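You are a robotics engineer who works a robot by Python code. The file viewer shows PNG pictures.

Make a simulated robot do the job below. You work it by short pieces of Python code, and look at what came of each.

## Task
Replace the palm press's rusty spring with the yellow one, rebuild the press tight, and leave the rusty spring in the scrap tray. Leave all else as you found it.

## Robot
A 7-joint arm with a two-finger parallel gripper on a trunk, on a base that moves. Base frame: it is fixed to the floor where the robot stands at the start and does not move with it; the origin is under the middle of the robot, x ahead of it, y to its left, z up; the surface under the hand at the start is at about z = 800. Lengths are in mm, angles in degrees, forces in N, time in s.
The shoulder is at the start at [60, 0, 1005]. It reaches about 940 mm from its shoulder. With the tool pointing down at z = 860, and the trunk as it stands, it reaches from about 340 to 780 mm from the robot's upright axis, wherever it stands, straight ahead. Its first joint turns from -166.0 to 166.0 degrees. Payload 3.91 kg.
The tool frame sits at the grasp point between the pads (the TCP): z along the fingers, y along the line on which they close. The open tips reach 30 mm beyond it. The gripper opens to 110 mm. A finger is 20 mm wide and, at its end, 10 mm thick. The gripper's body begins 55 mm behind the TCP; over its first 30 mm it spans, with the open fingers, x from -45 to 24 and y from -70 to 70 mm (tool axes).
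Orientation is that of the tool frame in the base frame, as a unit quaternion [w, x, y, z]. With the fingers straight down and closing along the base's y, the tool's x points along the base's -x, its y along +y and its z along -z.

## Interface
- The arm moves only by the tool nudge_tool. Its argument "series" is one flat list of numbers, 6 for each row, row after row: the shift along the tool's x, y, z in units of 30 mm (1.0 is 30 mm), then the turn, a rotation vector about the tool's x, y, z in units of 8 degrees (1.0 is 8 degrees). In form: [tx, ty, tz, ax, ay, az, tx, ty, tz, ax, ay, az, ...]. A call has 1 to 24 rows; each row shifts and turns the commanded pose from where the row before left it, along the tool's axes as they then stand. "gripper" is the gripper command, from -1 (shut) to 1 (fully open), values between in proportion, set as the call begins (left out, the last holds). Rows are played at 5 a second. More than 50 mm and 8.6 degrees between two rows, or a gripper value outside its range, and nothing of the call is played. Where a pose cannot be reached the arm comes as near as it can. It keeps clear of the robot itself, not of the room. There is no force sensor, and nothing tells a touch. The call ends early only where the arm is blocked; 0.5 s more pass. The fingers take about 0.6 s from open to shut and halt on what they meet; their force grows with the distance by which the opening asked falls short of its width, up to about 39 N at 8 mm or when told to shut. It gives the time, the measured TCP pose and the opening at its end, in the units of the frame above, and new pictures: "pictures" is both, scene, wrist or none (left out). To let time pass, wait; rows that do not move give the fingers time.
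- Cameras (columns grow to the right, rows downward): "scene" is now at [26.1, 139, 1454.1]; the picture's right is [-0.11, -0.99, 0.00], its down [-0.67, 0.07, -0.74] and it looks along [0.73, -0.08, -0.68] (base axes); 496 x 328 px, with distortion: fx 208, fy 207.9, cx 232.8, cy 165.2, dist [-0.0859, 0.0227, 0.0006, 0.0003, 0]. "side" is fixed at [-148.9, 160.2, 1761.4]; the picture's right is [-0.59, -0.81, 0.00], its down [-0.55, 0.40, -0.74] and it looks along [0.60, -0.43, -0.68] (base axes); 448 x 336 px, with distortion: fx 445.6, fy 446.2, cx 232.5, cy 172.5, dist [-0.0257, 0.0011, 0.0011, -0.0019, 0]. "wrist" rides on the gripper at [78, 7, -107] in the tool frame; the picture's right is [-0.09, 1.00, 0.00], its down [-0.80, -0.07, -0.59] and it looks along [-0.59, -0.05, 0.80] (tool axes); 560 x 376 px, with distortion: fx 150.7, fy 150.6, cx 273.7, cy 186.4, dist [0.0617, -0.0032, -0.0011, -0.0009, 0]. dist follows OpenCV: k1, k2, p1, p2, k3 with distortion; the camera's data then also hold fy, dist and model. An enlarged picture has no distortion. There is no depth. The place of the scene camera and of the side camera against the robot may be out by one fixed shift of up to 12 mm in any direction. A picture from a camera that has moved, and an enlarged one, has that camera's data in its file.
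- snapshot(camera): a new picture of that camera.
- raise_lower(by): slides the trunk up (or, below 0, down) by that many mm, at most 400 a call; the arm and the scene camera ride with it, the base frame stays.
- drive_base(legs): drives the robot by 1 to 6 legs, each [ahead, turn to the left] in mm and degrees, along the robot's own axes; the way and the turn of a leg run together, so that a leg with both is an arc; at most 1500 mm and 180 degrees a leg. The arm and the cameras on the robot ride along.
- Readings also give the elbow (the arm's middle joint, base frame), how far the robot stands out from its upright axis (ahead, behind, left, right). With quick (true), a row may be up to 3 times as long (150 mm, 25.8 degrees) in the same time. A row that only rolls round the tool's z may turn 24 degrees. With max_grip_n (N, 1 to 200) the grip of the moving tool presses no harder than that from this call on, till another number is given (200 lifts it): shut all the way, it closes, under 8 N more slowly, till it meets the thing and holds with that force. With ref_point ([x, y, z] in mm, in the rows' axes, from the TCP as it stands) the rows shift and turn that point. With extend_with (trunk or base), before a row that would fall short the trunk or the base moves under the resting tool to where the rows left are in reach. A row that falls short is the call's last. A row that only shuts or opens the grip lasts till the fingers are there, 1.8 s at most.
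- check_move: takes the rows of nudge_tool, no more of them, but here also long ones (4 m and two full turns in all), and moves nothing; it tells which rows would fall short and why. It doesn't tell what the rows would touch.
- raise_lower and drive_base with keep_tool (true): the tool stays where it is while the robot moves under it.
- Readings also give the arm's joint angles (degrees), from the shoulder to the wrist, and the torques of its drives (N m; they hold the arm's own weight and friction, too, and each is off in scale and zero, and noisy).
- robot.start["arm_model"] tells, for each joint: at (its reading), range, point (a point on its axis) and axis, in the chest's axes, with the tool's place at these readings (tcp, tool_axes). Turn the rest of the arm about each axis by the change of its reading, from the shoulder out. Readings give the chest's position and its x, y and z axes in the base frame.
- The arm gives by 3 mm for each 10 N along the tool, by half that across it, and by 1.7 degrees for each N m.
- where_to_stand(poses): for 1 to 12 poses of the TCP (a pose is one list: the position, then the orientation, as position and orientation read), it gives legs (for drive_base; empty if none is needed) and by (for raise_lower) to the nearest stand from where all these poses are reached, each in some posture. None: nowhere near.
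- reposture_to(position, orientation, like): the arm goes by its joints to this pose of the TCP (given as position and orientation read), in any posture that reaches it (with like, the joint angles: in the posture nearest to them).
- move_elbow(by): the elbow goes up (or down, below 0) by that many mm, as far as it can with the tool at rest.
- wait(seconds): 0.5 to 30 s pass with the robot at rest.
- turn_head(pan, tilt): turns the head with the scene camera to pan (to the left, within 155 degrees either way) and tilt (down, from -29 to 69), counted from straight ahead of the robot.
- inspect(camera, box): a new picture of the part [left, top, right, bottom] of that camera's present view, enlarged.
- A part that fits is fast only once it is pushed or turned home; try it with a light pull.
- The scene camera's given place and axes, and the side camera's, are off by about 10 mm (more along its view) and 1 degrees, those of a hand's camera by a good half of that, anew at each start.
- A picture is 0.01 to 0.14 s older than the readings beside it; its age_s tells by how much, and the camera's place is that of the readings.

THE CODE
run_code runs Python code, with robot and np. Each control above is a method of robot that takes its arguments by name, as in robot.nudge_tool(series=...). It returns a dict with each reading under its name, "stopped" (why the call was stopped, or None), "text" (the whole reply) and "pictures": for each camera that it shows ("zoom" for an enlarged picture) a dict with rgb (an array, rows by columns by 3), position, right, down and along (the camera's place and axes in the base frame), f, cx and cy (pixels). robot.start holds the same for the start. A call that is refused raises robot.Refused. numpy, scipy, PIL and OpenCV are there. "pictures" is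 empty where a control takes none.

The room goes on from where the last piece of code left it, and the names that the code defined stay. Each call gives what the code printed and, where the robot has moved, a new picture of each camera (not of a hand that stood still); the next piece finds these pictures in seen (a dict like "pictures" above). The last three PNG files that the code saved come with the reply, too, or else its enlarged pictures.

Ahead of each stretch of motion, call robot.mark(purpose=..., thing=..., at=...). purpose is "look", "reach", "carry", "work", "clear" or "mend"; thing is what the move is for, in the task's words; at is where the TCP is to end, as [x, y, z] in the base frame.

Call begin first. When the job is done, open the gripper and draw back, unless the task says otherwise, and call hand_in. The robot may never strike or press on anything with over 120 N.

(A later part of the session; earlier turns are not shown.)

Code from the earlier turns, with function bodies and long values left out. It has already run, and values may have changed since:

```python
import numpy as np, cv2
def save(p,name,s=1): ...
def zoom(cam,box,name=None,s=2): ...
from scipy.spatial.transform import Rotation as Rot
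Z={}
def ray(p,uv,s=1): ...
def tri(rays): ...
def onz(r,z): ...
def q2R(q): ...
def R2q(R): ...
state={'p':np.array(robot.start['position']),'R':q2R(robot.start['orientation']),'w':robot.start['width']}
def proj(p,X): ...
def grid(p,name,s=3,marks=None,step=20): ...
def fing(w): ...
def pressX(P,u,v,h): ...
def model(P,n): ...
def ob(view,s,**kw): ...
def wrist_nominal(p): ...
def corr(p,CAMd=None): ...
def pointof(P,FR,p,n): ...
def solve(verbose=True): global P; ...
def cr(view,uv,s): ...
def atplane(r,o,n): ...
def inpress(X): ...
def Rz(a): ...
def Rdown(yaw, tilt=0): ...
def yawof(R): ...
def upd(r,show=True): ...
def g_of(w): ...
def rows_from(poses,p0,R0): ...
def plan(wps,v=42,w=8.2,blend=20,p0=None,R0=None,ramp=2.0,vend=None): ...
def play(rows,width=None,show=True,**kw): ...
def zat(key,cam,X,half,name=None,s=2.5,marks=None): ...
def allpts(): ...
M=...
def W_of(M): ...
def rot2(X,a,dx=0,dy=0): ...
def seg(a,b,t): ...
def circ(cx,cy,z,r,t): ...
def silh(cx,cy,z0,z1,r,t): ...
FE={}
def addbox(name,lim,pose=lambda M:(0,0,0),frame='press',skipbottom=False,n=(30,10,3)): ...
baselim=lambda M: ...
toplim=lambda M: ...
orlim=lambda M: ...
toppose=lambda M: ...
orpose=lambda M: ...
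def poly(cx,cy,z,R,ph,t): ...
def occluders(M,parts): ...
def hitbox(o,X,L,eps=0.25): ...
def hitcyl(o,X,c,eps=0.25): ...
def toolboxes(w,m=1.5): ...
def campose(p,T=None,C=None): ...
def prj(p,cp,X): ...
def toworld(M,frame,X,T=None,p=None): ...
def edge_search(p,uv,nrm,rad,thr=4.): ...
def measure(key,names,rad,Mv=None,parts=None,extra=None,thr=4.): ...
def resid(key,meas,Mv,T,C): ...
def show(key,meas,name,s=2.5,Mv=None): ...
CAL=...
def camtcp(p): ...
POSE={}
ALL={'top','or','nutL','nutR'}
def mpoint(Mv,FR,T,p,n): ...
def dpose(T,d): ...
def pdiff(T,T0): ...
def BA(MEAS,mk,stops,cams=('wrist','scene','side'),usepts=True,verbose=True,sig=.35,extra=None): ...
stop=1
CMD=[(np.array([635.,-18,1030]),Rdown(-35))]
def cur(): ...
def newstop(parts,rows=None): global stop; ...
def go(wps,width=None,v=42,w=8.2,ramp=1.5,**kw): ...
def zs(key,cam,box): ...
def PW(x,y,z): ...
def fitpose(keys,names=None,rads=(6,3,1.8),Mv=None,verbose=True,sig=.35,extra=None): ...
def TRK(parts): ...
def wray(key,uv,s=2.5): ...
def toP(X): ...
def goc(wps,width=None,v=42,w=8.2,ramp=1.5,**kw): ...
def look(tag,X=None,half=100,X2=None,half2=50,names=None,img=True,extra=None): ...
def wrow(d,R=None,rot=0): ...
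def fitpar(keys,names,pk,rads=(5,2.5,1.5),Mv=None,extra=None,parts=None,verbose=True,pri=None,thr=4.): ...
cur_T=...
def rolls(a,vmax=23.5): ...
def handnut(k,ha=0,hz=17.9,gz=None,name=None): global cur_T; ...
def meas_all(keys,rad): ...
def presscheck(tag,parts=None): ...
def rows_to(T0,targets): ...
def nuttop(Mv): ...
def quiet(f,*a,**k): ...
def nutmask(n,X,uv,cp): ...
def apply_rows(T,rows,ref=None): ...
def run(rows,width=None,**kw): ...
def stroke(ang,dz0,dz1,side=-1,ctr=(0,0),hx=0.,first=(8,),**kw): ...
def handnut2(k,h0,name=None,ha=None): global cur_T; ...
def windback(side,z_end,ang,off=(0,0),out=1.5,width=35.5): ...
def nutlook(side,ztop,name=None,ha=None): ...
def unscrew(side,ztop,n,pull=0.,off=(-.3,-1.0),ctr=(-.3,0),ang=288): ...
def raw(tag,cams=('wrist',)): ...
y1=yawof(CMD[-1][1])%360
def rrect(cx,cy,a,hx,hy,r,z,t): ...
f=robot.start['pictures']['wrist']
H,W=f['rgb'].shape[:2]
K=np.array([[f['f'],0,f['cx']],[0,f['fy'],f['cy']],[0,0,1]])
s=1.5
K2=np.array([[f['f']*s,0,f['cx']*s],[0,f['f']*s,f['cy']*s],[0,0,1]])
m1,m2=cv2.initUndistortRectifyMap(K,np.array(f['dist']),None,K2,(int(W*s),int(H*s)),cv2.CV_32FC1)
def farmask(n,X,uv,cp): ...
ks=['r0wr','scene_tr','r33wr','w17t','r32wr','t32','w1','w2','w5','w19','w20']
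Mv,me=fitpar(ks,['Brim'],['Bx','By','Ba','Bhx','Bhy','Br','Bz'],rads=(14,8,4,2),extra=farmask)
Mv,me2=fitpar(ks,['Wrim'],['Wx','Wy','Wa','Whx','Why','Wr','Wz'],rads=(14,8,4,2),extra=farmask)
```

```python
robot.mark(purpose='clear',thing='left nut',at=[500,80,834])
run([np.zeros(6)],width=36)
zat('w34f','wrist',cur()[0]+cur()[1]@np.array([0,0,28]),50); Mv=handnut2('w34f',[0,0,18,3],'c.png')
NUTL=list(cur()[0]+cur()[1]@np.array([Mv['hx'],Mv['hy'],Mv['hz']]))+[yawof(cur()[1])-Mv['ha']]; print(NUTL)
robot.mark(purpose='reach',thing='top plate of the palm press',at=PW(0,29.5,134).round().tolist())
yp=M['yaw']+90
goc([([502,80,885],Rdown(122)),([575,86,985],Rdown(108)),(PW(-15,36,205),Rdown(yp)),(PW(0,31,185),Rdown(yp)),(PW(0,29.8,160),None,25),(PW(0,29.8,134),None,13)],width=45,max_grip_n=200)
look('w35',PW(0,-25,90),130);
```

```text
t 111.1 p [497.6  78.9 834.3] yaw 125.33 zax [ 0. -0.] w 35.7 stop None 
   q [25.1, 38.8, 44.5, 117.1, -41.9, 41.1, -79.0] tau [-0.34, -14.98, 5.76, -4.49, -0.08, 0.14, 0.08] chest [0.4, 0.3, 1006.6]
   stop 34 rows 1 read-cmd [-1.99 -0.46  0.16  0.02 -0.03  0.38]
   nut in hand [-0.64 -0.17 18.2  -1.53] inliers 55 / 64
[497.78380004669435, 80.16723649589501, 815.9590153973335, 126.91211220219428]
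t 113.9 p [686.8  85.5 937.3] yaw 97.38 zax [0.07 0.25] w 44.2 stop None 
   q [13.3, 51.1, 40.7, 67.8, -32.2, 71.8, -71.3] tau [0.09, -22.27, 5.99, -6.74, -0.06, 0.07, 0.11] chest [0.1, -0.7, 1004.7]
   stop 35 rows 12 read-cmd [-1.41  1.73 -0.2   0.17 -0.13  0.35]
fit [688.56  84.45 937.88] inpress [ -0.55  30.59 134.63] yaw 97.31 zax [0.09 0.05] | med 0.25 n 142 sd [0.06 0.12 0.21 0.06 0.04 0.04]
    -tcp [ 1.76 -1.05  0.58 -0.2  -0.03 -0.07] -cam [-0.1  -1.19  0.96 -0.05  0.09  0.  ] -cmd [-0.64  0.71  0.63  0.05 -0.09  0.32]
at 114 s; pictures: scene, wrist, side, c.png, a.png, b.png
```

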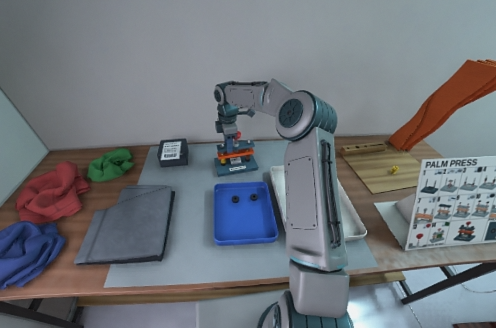

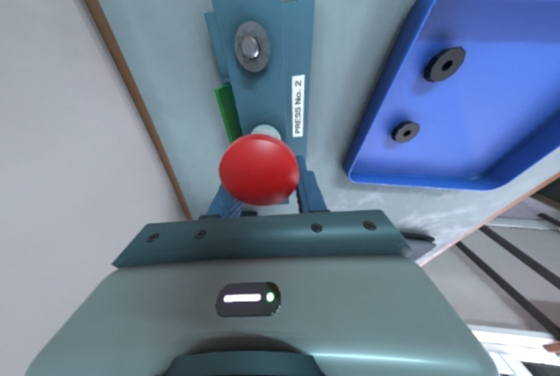

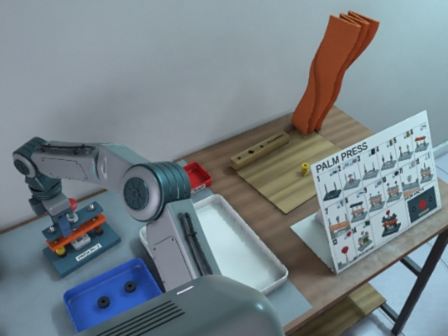

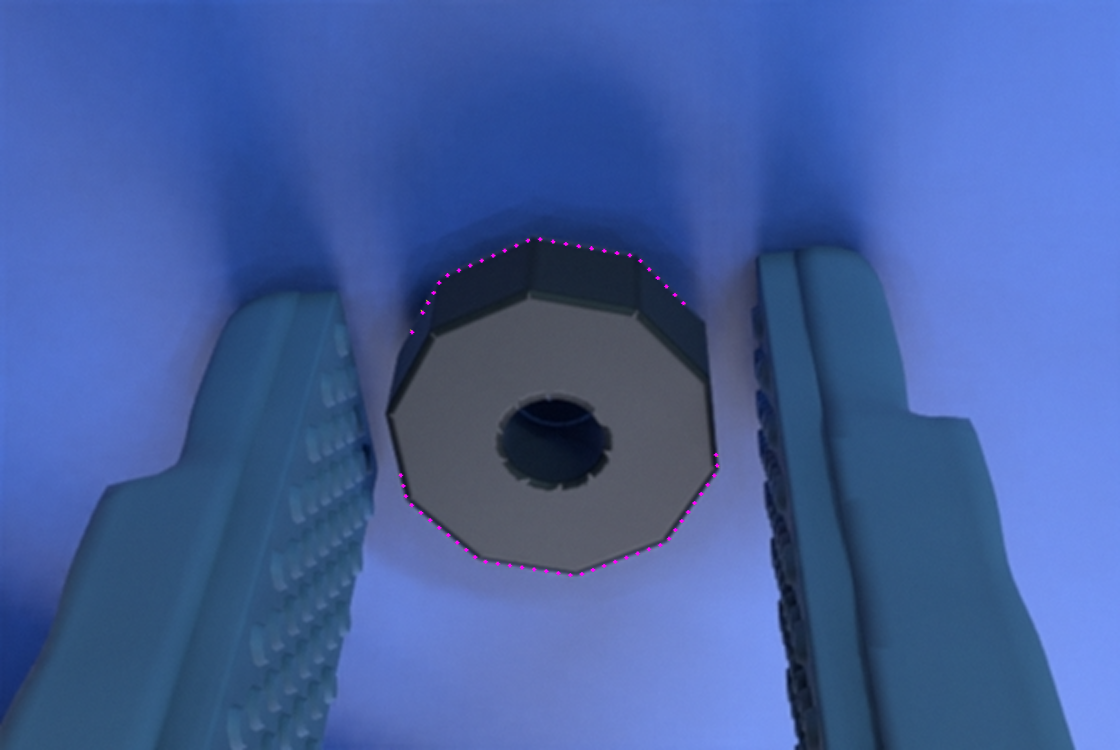

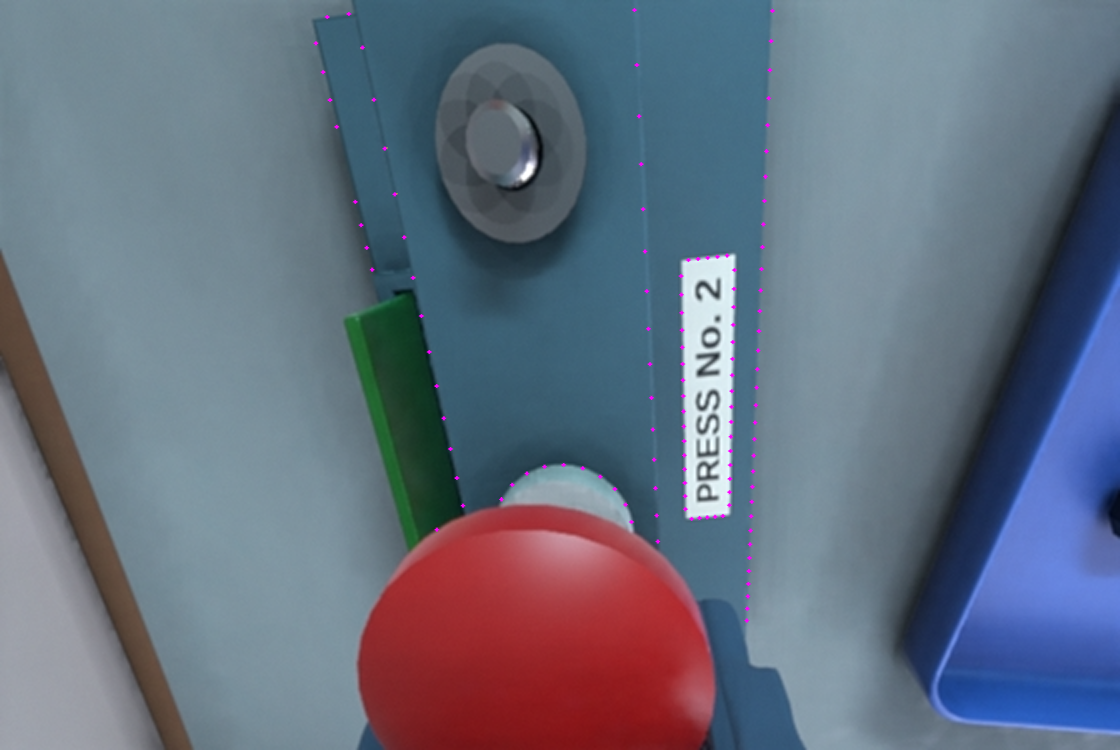

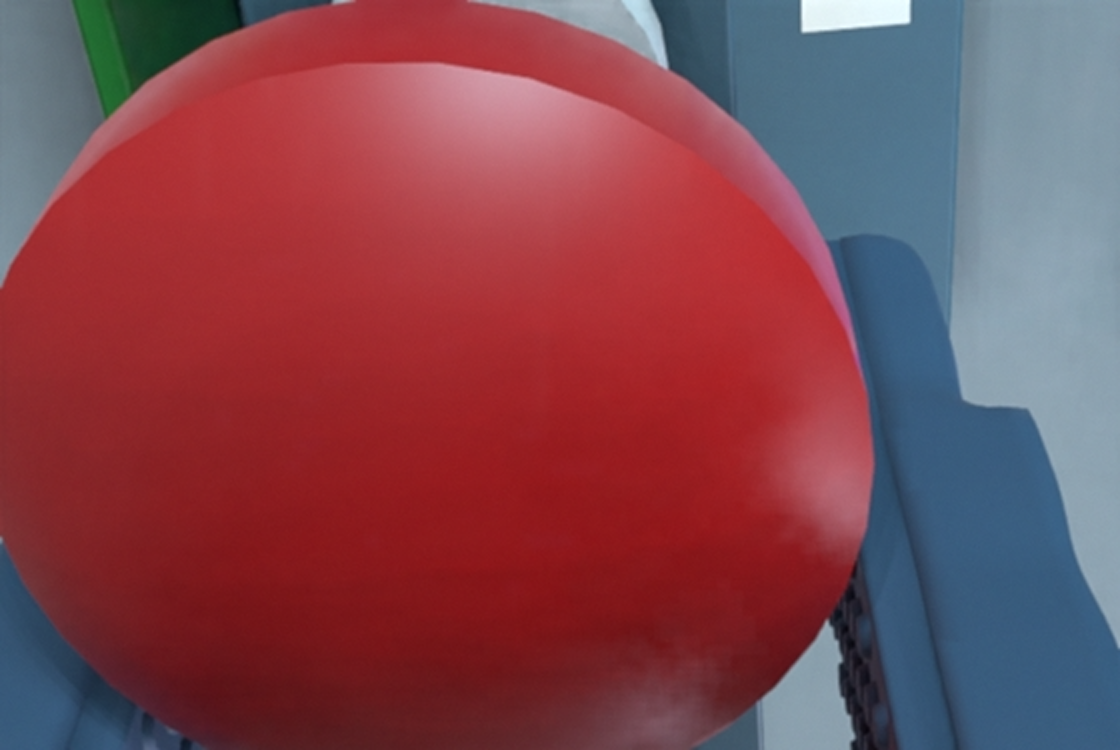

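```python
M.update(Hx=30.,Hy=0.,Hz=19.8,Hrx=0.,Hry=0.,Hrz=0.,Hl=75.4,Hw=17.5,Hwx=0.,Hwy=0.,wr=9.92,wz=119.1,thr=4.0,Hwt=4.3,Hhr=8.6,Hh0=8.6)
def Hpose(M): return np.array([M['Hx'],M['Hy'],M['Hz']]),Rot.from_rotvec(np.radians([M['Hrx'],M['Hry'],M['Hrz']])).as_matrix()
def Hloc(M,X): o,R=Hpose(M); return X@R.T+o
for i,s in enumerate((1,-1)):
    FE[f'Hlong{i}']=('line','tool',lambda M,t,s=s:Hloc(M,seg([-M['Hl'],s*M['Hw'],.3],[M['Hl'],s*M['Hw'],.3],t)),70)
    FE[f'Hend{i}']=('line','tool',lambda M,t,s=s:Hloc(M,seg([s*M['Hl'],-M['Hw'],.3],[s*M['Hl'],M['Hw'],.3],t)),16)
FE['Hwash']=('loop','tool',lambda M,t:Hloc(M,circ(M['pd']+M['Hwx'],M['Hwy'],-M['Hwt'],M['wr'],t)),48)
FE['Hbush']=('loop','tool',lambda M,t:Hloc(M,circ(0,0,0,M['bur'],t)),48)
def Hmask(knobz,extra_c=()):
    def f(n,X,uv,cp):
        T=cur_T[0]; Xt=(X-T[0])@T[1]; ot=T[1].T@(cp[0]-T[0]); ok=np.ones(len(X),bool); hx,hz=cur_T[1],cur_T[2]
        for c in ([(hx,0,24,hz-knobz-1,hz-knobz+16),(hx,0,13.2,hz-10,hz-.3)] if knobz is not None else [])+list(extra_c): ok&=~hitcyl(ot,Xt,c)
        return ok
    return f
def handtop(keys,h0,knobz,name=None,free=('Hx','Hy','Hz','Hry','Hrz','Hrx','Hwx','Hwy'),rads=(6,3,1.5)):
    global cur_T
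    cur_T=[POSE[Z[keys[0]]['stop']],h0['Hx'],h0['Hz']]
    Mv,me=fitpar(keys,['Hlong0','Hlong1','Hend0','Hwash','Hbush'],list(free),Mv=dict(M,**h0,thz=0.),parts={'nospringL','nospringR'},extra=Hmask(knobz),pri={'Hrx':(0,.15),'Hwx':(0,1),'Hwy':(0,1)},rads=rads,thr=2.5)
    if name: show(keys[0],me[keys[0]],name,2,Mv)
    return {k:Mv[k] for k in('Hx','Hy','Hz','Hrx','Hry','Hrz','Hwx','Hwy')}
def Hinpress(h,T=None):
    T=T or cur(); o,R=Hpose(h); Rw=T[1]@R; c=T[0]+T[1]@o
    return [toP(c+Rw@np.array([s*M['pd'],0,0])).round(2) for s in(1,-1)]
def topviews(tag):
    zs(tag,'wrist',[165,0,365,134]); zs(tag+'b','wrist',[195,60,345,161]); zs(tag+'w','wrist',[203,12,303,79])
topviews('w35t'); h=handtop(['w35t','w35tw'],dict(Hx=30.6,Hz=19.8),57,'a.png'); print(Hinpress(h))
robot.mark(purpose='carry',thing='top plate',at=[530,150,866])
run([wrow([0.6,-1.2,-1.2])])
zat('w36','wrist',PW(0,-25,90),130); topviews('w36t'); fitpose(['w36','w36t']);
```

```text
Hx=30.63(0.07) Hy=-0.48(0.05) Hz=19.46(0.25) Hry=-0.34(0.25) Hrz=0.56(0.05) Hrx=-0.01(0.14) Hwx=-0.33(0.08) Hwy=0.18(0.02) | med 0.24 n 191
[array([ -0.1 , -54.85, 114.78]), array([  0.37,  54.79, 115.51])]
t 114.4 p [688.8  84.1 934.9] yaw 97.38 zax [0.14 0.33] w 44.2 stop None 
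   q [13.4, 51.2, 40.6, 68.0, -32.2, 71.5, -71.3] tau [-0.1, -21.37, 5.84, -6.97, -0.07, 0.06, 0.06] chest [0.0, -0.7, 1004.7]
   stop 36 rows 1 read-cmd [-1.26  2.17 -0.24  0.29 -0.15  0.36]
fit [688.44  83.32 936.7 ] inpress [ -0.81  29.48 133.45] yaw 97.26 zax [0.17 0.18] | med 0.22 n 240 sd [0.07 0.09 0.18 0.05 0.03 0.04]
    -tcp [-0.36 -0.78  1.8  -0.15 -0.03 -0.12] -cam [ 0.28 -2.21 -0.13 -0.07 -0.02 -0.08] -cmd [-1.37  0.78  0.65  0.18 -0.17  0.26]
at 114 s; pictures: scene, wrist, side, a.png
```

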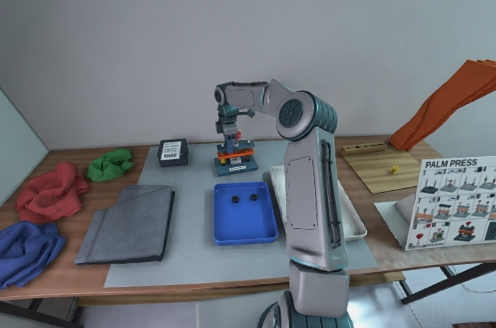

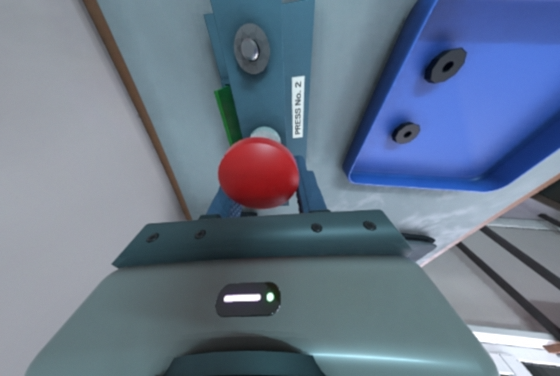

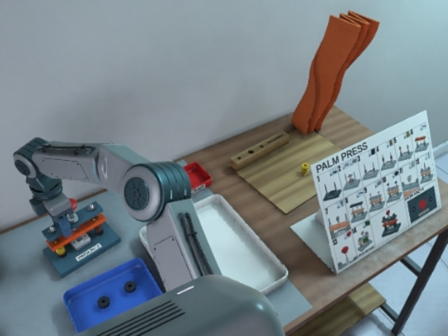

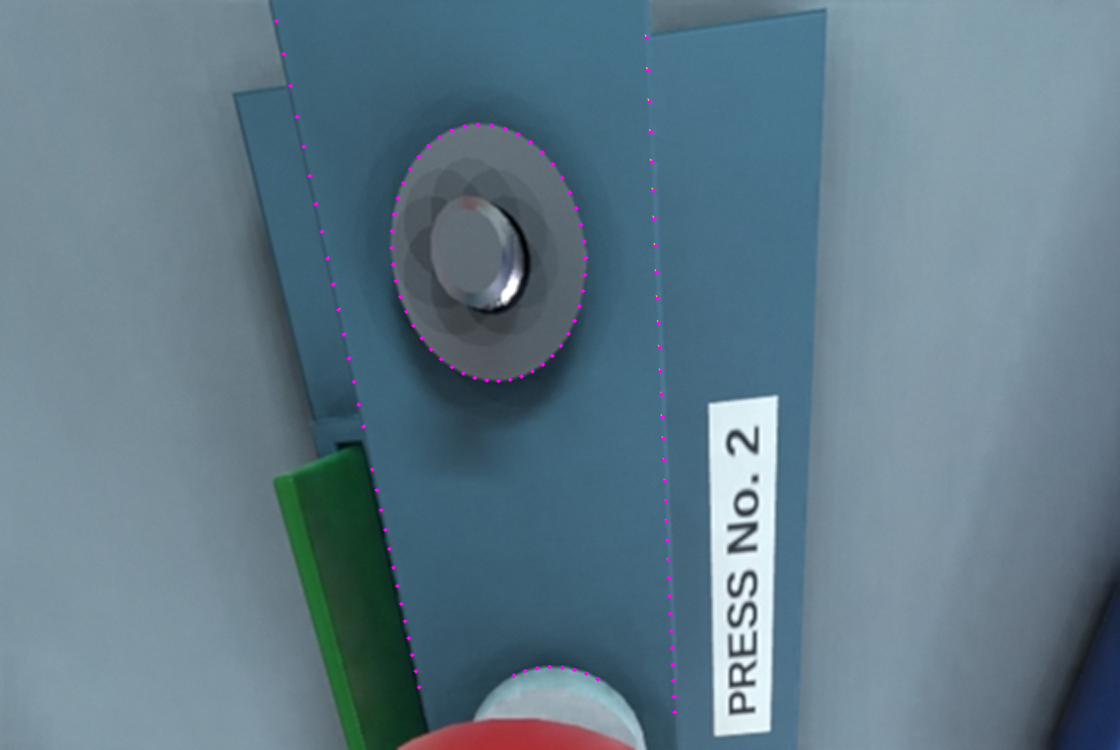

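```python
h36=handtop(['w36t','w36tw'],dict(Hx=29.5,Hz=18.6),57); print(Hinpress(h36))
run([np.zeros(6),wrow([0,0,2.5]),wrow([0,0,3.5])],width=0)
state['parts']={'or'}; state['held']=[((-47,106),(-19,19),(17,32)),((7,53),(-23,23),(-40,19))]
BASEF=[k for k in FE if k[:3] in('bas','lab')]
zat('w37','wrist',PW(0,-25,90),130); topviews('w37t'); fitpose(['w37','w37t'],names=BASEF)
h=handtop(['w37t','w37tw'],h36,52,'a.png'); print(Hinpress(h))
zat('s37','scene',PW(0,0,120),42,'b.png',2.5);
```

```text
Hx=29.70(0.06) Hy=-0.68(0.05) Hz=17.66(0.23) Hry=-0.32(0.23) Hrz=0.50(0.05) Hrx=-0.01(0.14) Hwx=-0.33(0.07) Hwy=0.18(0.02) | med 0.23 n 197
[array([ -0.16, -54.99, 115.24]), array([  0.28,  54.65, 116.16])]
t 115.9 p [688.5  83.1 942.6] yaw 97.38 zax [0.14 0.33] w 35.4 stop None 
   q [13.5, 50.9, 40.8, 67.5, -31.9, 72.2, -71.6] tau [-0.7, -22.59, 5.95, -7.65, -0.14, 0.16, 0.08] chest [0.2, -0.6, 1004.7]
   stop 37 rows 3 read-cmd [-0.95  0.88  0.22  0.27 -0.14  0.31]
fit [688.86  83.06 943.34] inpress [ -0.42  29.17 140.08] yaw 97.27 zax [0.11 0.18] | med 0.28 n 144 sd [0.3  0.28 0.29 0.12 0.12 0.05]
    -tcp [ 0.36 -0.04  0.74 -0.15  0.03 -0.11] -cam [-0.23 -0.88  1.27 -0.02  0.03  0.04] -cmd [-0.94  0.53  1.28  0.18 -0.11  0.27]
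    Hx=29.62(0.09) Hy=-0.34(0.04) Hz=17.73(0.22) Hry=-0.13(0.22) Hrz=0.41(0.05) Hrx=-0.04(0.14) Hwx=-0.16(0.10) Hwy=0.10(0.02) | med 0.21 n 187
[array([ -0.03, -55.22, 121.98]), array([  0.23,  54.43, 122.55])]
at 116 s; pictures: scene, wrist, side, a.png, b.png
```

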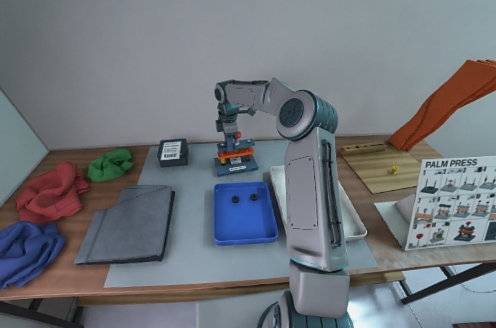

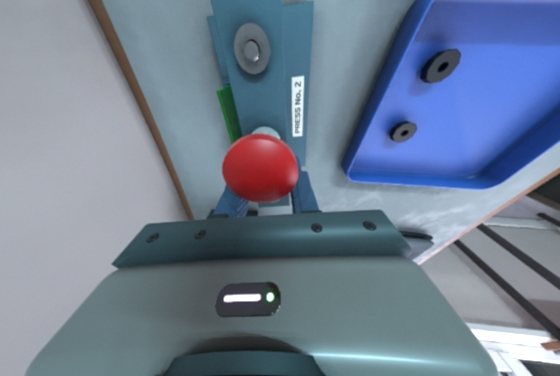

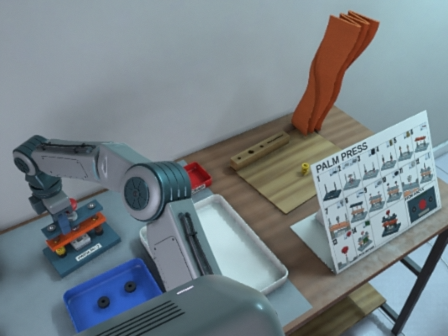

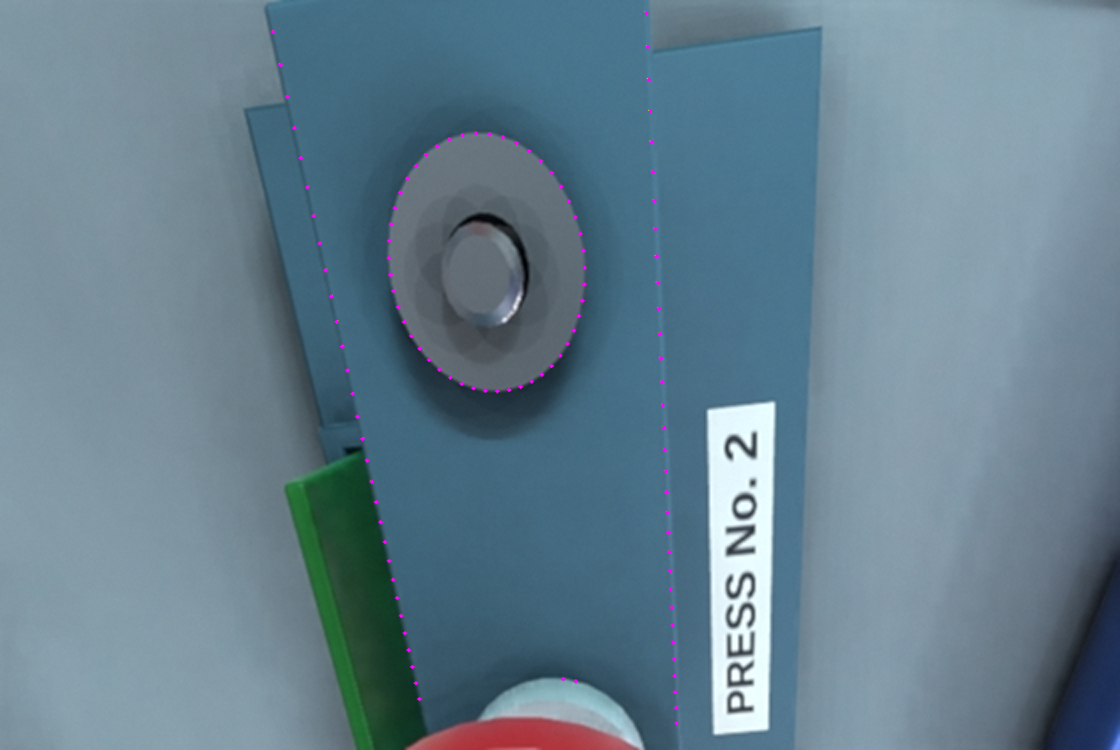

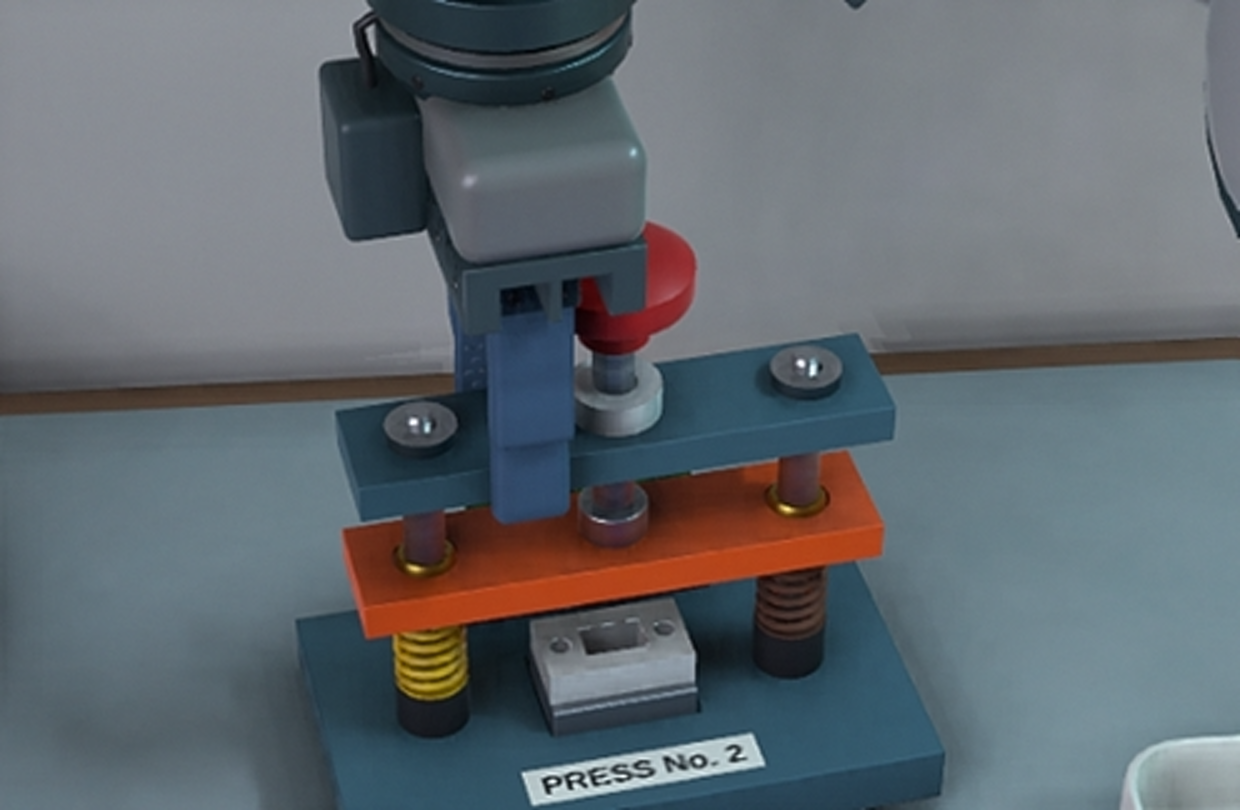

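```python
run([wrow([0,0,a]) for a in(4,7,8,8,7,4)])
zat('w38','wrist',PW(0,-25,90),130); topviews('w38t'); fitpose(['w38','w38t'],names=BASEF)
h38=handtop(['w38t','w38tw'],h,38,'a.png'); print(Hinpress(h38))
zat('s38','scene',PW(0,0,125),42,'b.png',2.5); zat('d38','side',PW(0,0,125),45,'c.png',2.5);
```

```text
t 117.5 p [688.6  84.3 978.4] yaw 97.38 zax [ 0. -0.] w 35.4 stop None 
   q [12.7, 49.1, 41.1, 64.0, -30.8, 77.0, -72.7] tau [-0.61, -22.76, 5.93, -8.21, -0.14, 0.22, 0.08] chest [0.2, -0.6, 1004.7]
   stop 38 rows 6 read-cmd [-0.52  1.62 -1.26 -0.04 -0.05  0.33]
fit [689.25  83.73 980.05] inpress [  0.04  29.79 176.79] yaw 97.20 zax [-0.   -0.16] | med 0.27 n 121 sd [0.36 0.35 0.51 0.12 0.12 0.07]
    -tcp [ 0.65 -0.57  1.65 -0.16  0.   -0.18] -cam [-0.59 -0.49  0.76 -0.09  0.1  -0.07] -cmd [-0.56  1.19 -0.01 -0.16  0.    0.21]
    Hx=29.49(0.99) Hy=-0.18(0.05) Hz=19.18(0.27) Hry=1.54(0.28) Hrz=0.15(0.05) Hrx=0.11(0.15) Hwx=0.09(0.99) Hwy=0.19(0.02) | med 0.21 n 179
[array([  0.38, -54.55, 159.32]), array([  0.27,  55.05, 156.06])]
at 118 s; pictures: scene, wrist, side, a.png, b.png, c.png
```

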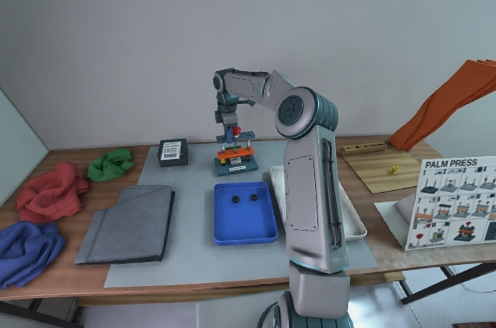

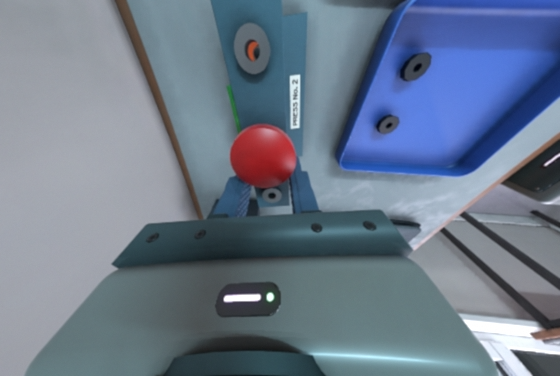

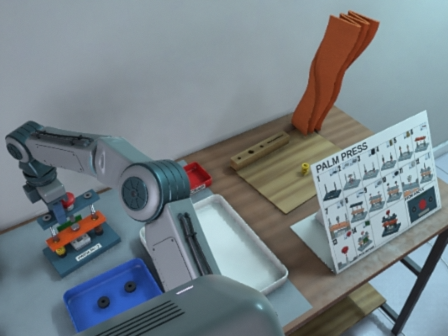

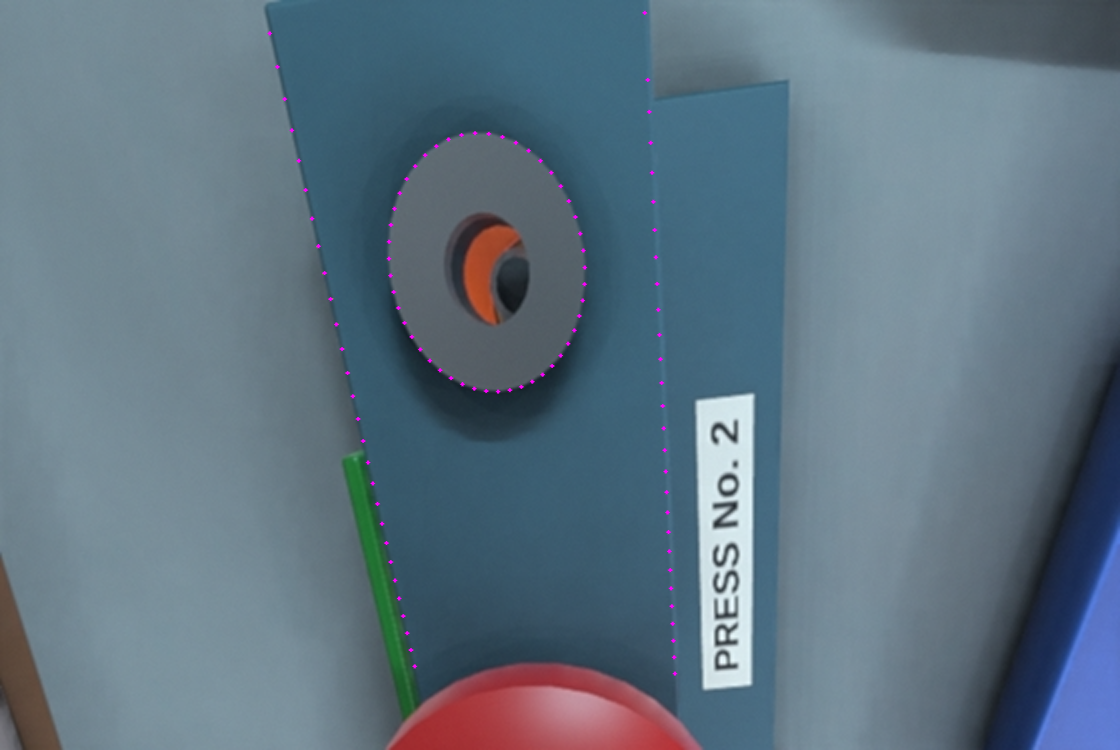

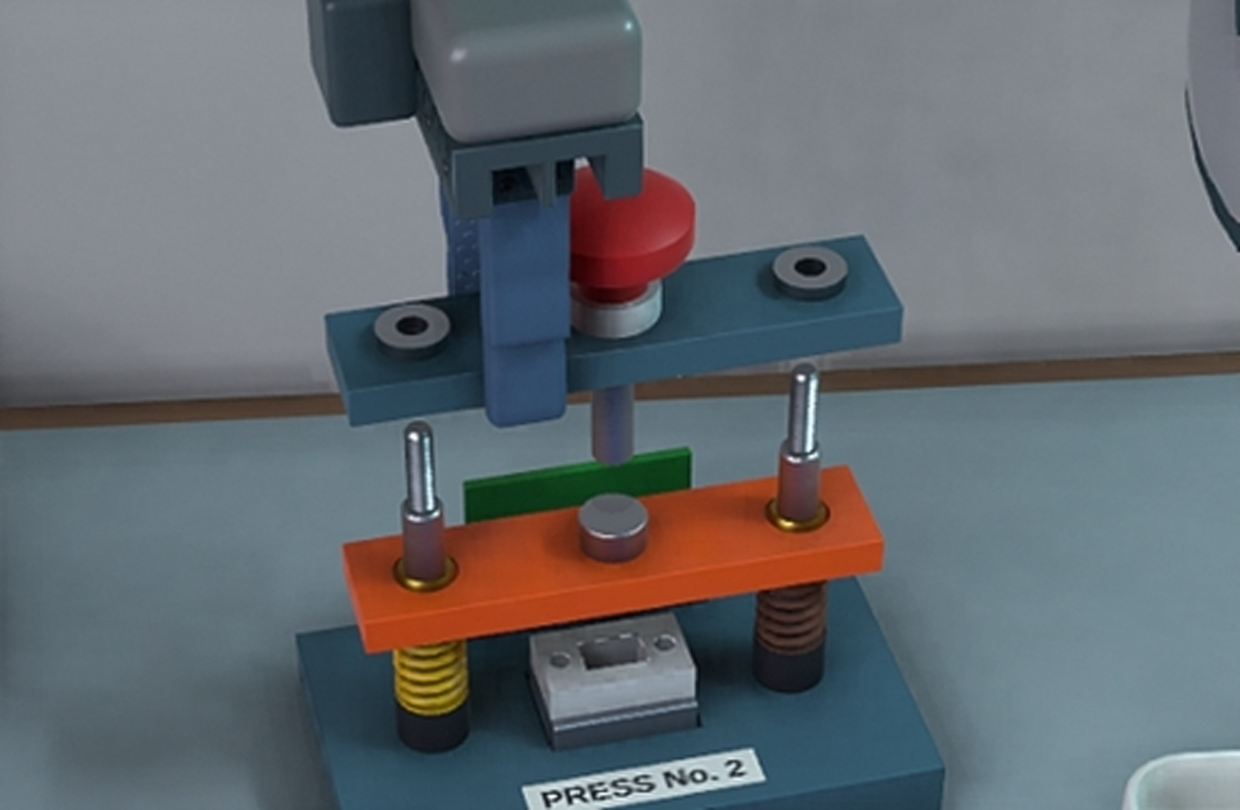

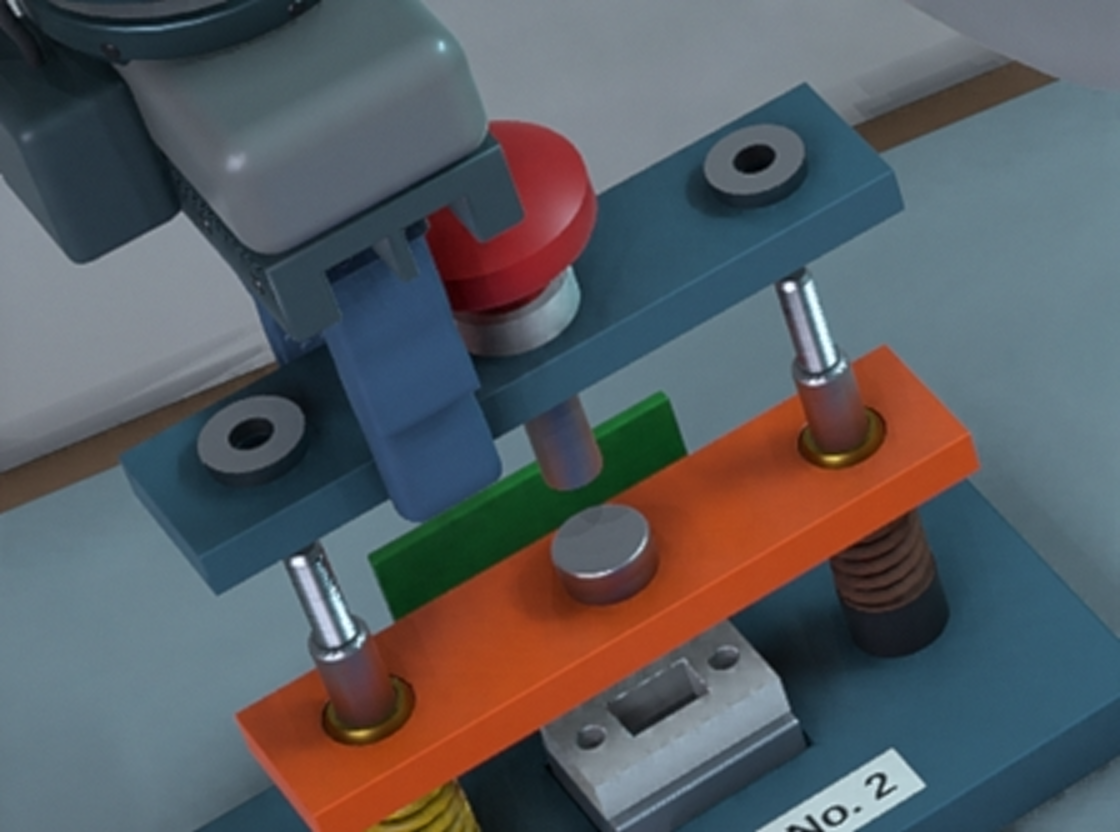

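```python
zs('w38l','wrist',[226,160,320,223])
def corner(pfx,sx,sy,d):
    R=Rz(M[pfx+'a']); c=np.array([M[pfx+'x'],M[pfx+'y'],0])+R@np.array([sx*(M[pfx+'hx']-1),sy*(M[pfx+'hy']-1),0])
    return c-R@np.array([sx,sy,0])*d/np.sqrt(2)
cT=corner('B',1,1,45); yT=M['Ba']+135; pT=cT-Rdown(yT)@np.array([29.6,0,0]); print(cT,pT)
def at(p,z): return np.array([p[0],p[1],z])
robot.mark(purpose='carry',thing='top plate',at=at(pT,864.5).round().tolist())
goc([(PW(-45,31,179),Rdown(yp+2)),([545,135,940],Rdown(yT-6)),(at(pT,905),Rdown(yT)),(at(pT,876),None,14),(at(pT,865),None,5)],v=32,ramp=2)
raw('r39'); grid(Z['r39wr'],'a.png',1.5); zat('s39','scene',at(cT,850),42,'b.png',2.5); topviews('w39t'); grid(Z['w39tb'],'c.png',2)
```

```text
[531.19180652 126.64451164   0.        ] [511.17010938 148.44569609   0.        ]
t 120.9 p [509.8 148.4 864.3] yaw 132.82 zax [-0.16  0.2 ] w 35.4 stop None 
   q [19.2, 40.1, 49.4, 110.6, -40.5, 48.4, -80.7] tau [0.5, -15.7, 5.78, -5.35, -0.16, 0.31, 0.11] chest [0.0, -0.6, 1005.1]
   stop 39 rows 14 read-cmd [-1.31 -0.3  -0.44  0.2   0.02  0.23]
at 121 s; pictures: scene, wrist, side, a.png, b.png, c.png
```

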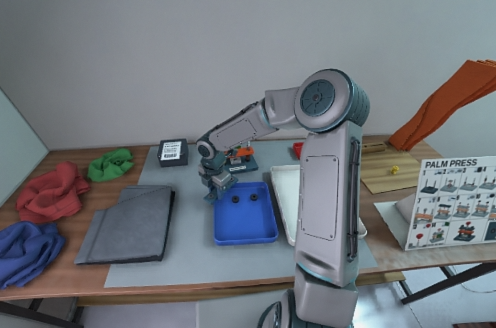

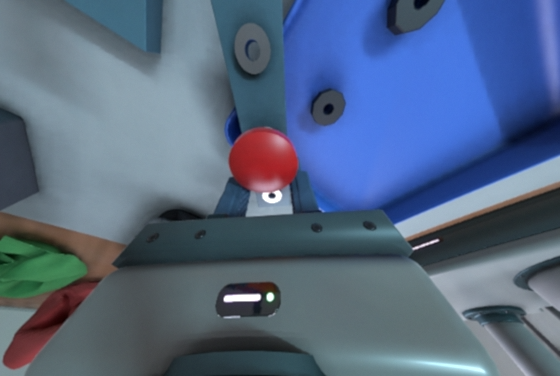

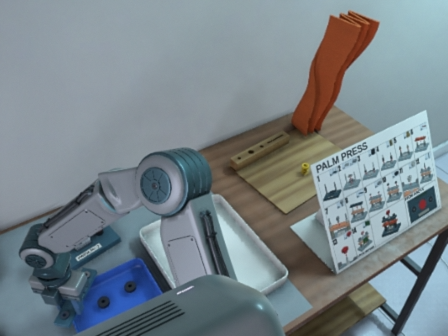

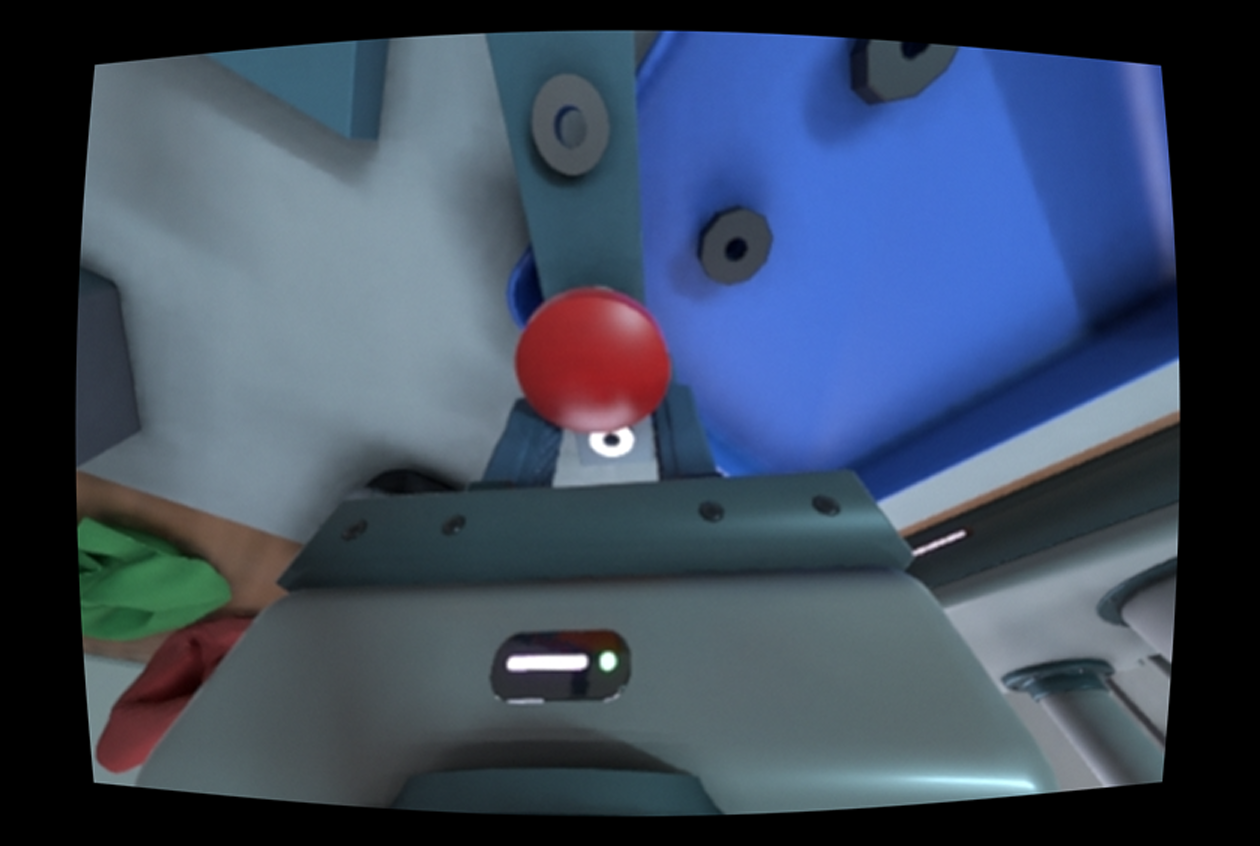

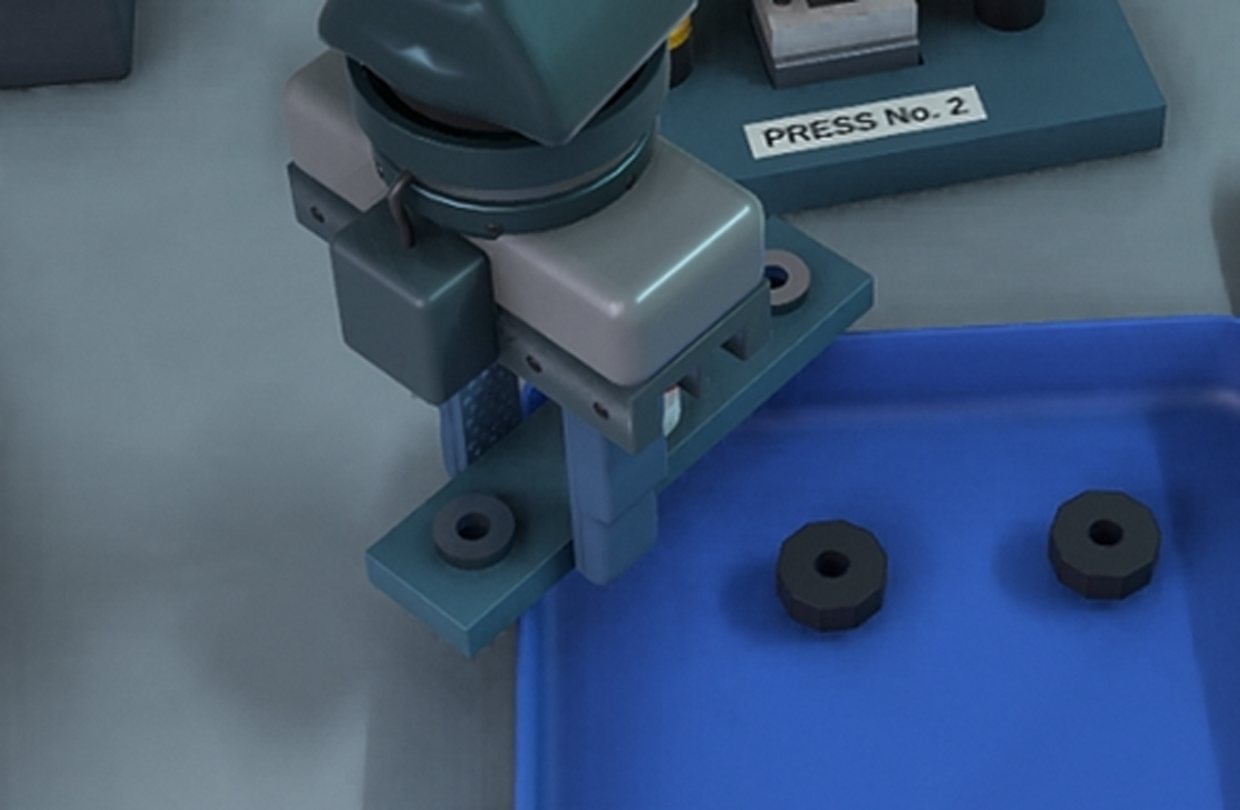

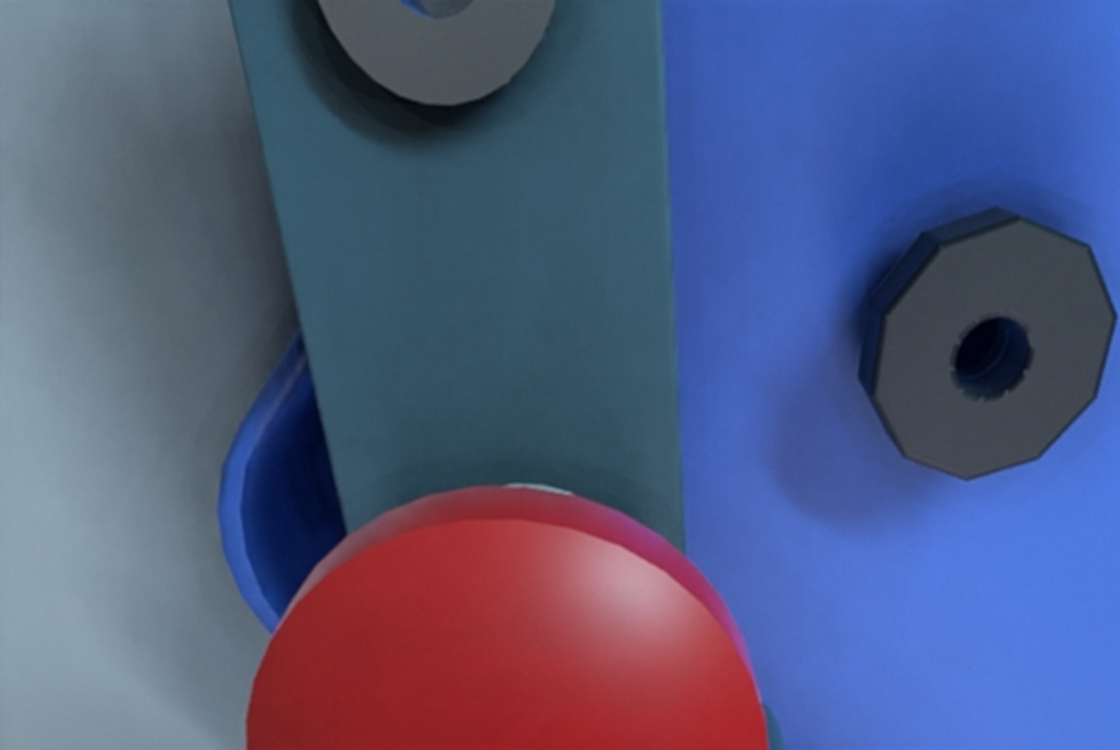

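```python
def nutrel(key,N):
    Mv,me=fitpar([key],['qnut'],['qx','qy','qz','qa'],Mv=dict(M,qx=N[0],qy=N[1],qz=N[2],qa=N[3]),rads=(8,4,1.5),verbose=False,extra=lambda n,X,uv,cp:((X-np.array([N[0],N[1],N[2]]))[:,:2]@(X.mean(0)-cp[0])[:2]>-100))
    T=POSE[Z[key]['stop']]; return np.array([Mv['qx'],Mv['qy'],Mv['qz']])-T[0],Mv['qa']
zat('w39n','wrist',NUTL[:3],46); a0=nutrel('w39n',NUTL); print(a0, cur()[0]+a0[0])
run([wrow([0,0,-1.5])],max_grip_n=18)
zat('w40n','wrist',NUTL[:3],46); a1=nutrel('w40n',NUTL); print(a1,a1[0]-a0[0])
topviews('w40t'); grid(Z['w40t'],'a.png',2)
```

```text
(array([-12.59946526, -69.71326774, -48.09875313]), 126.76764317151226) [497.26186382  78.43214149 816.45852013]
t 121.6 p [510.7 149.4 864.7] yaw 132.87 zax [-0.09 -0.21] w 35.7 stop None 
   q [18.8, 40.2, 49.2, 110.3, -40.7, 48.9, -80.5] tau [0.1, -14.86, 5.24, -5.54, -0.36, -0.14, 0.14] chest [-0.4, -0.7, 1005.1]
   stop 40 rows 1 read-cmd [-0.09  1.37  1.69 -0.24  0.09  0.19]
(array([-12.86016549, -69.75639993, -48.19621754]), 126.67062829179208) [-0.26070023 -0.04313219 -0.0974644 ]
at 122 s; pictures: scene, wrist, side, a.png
```

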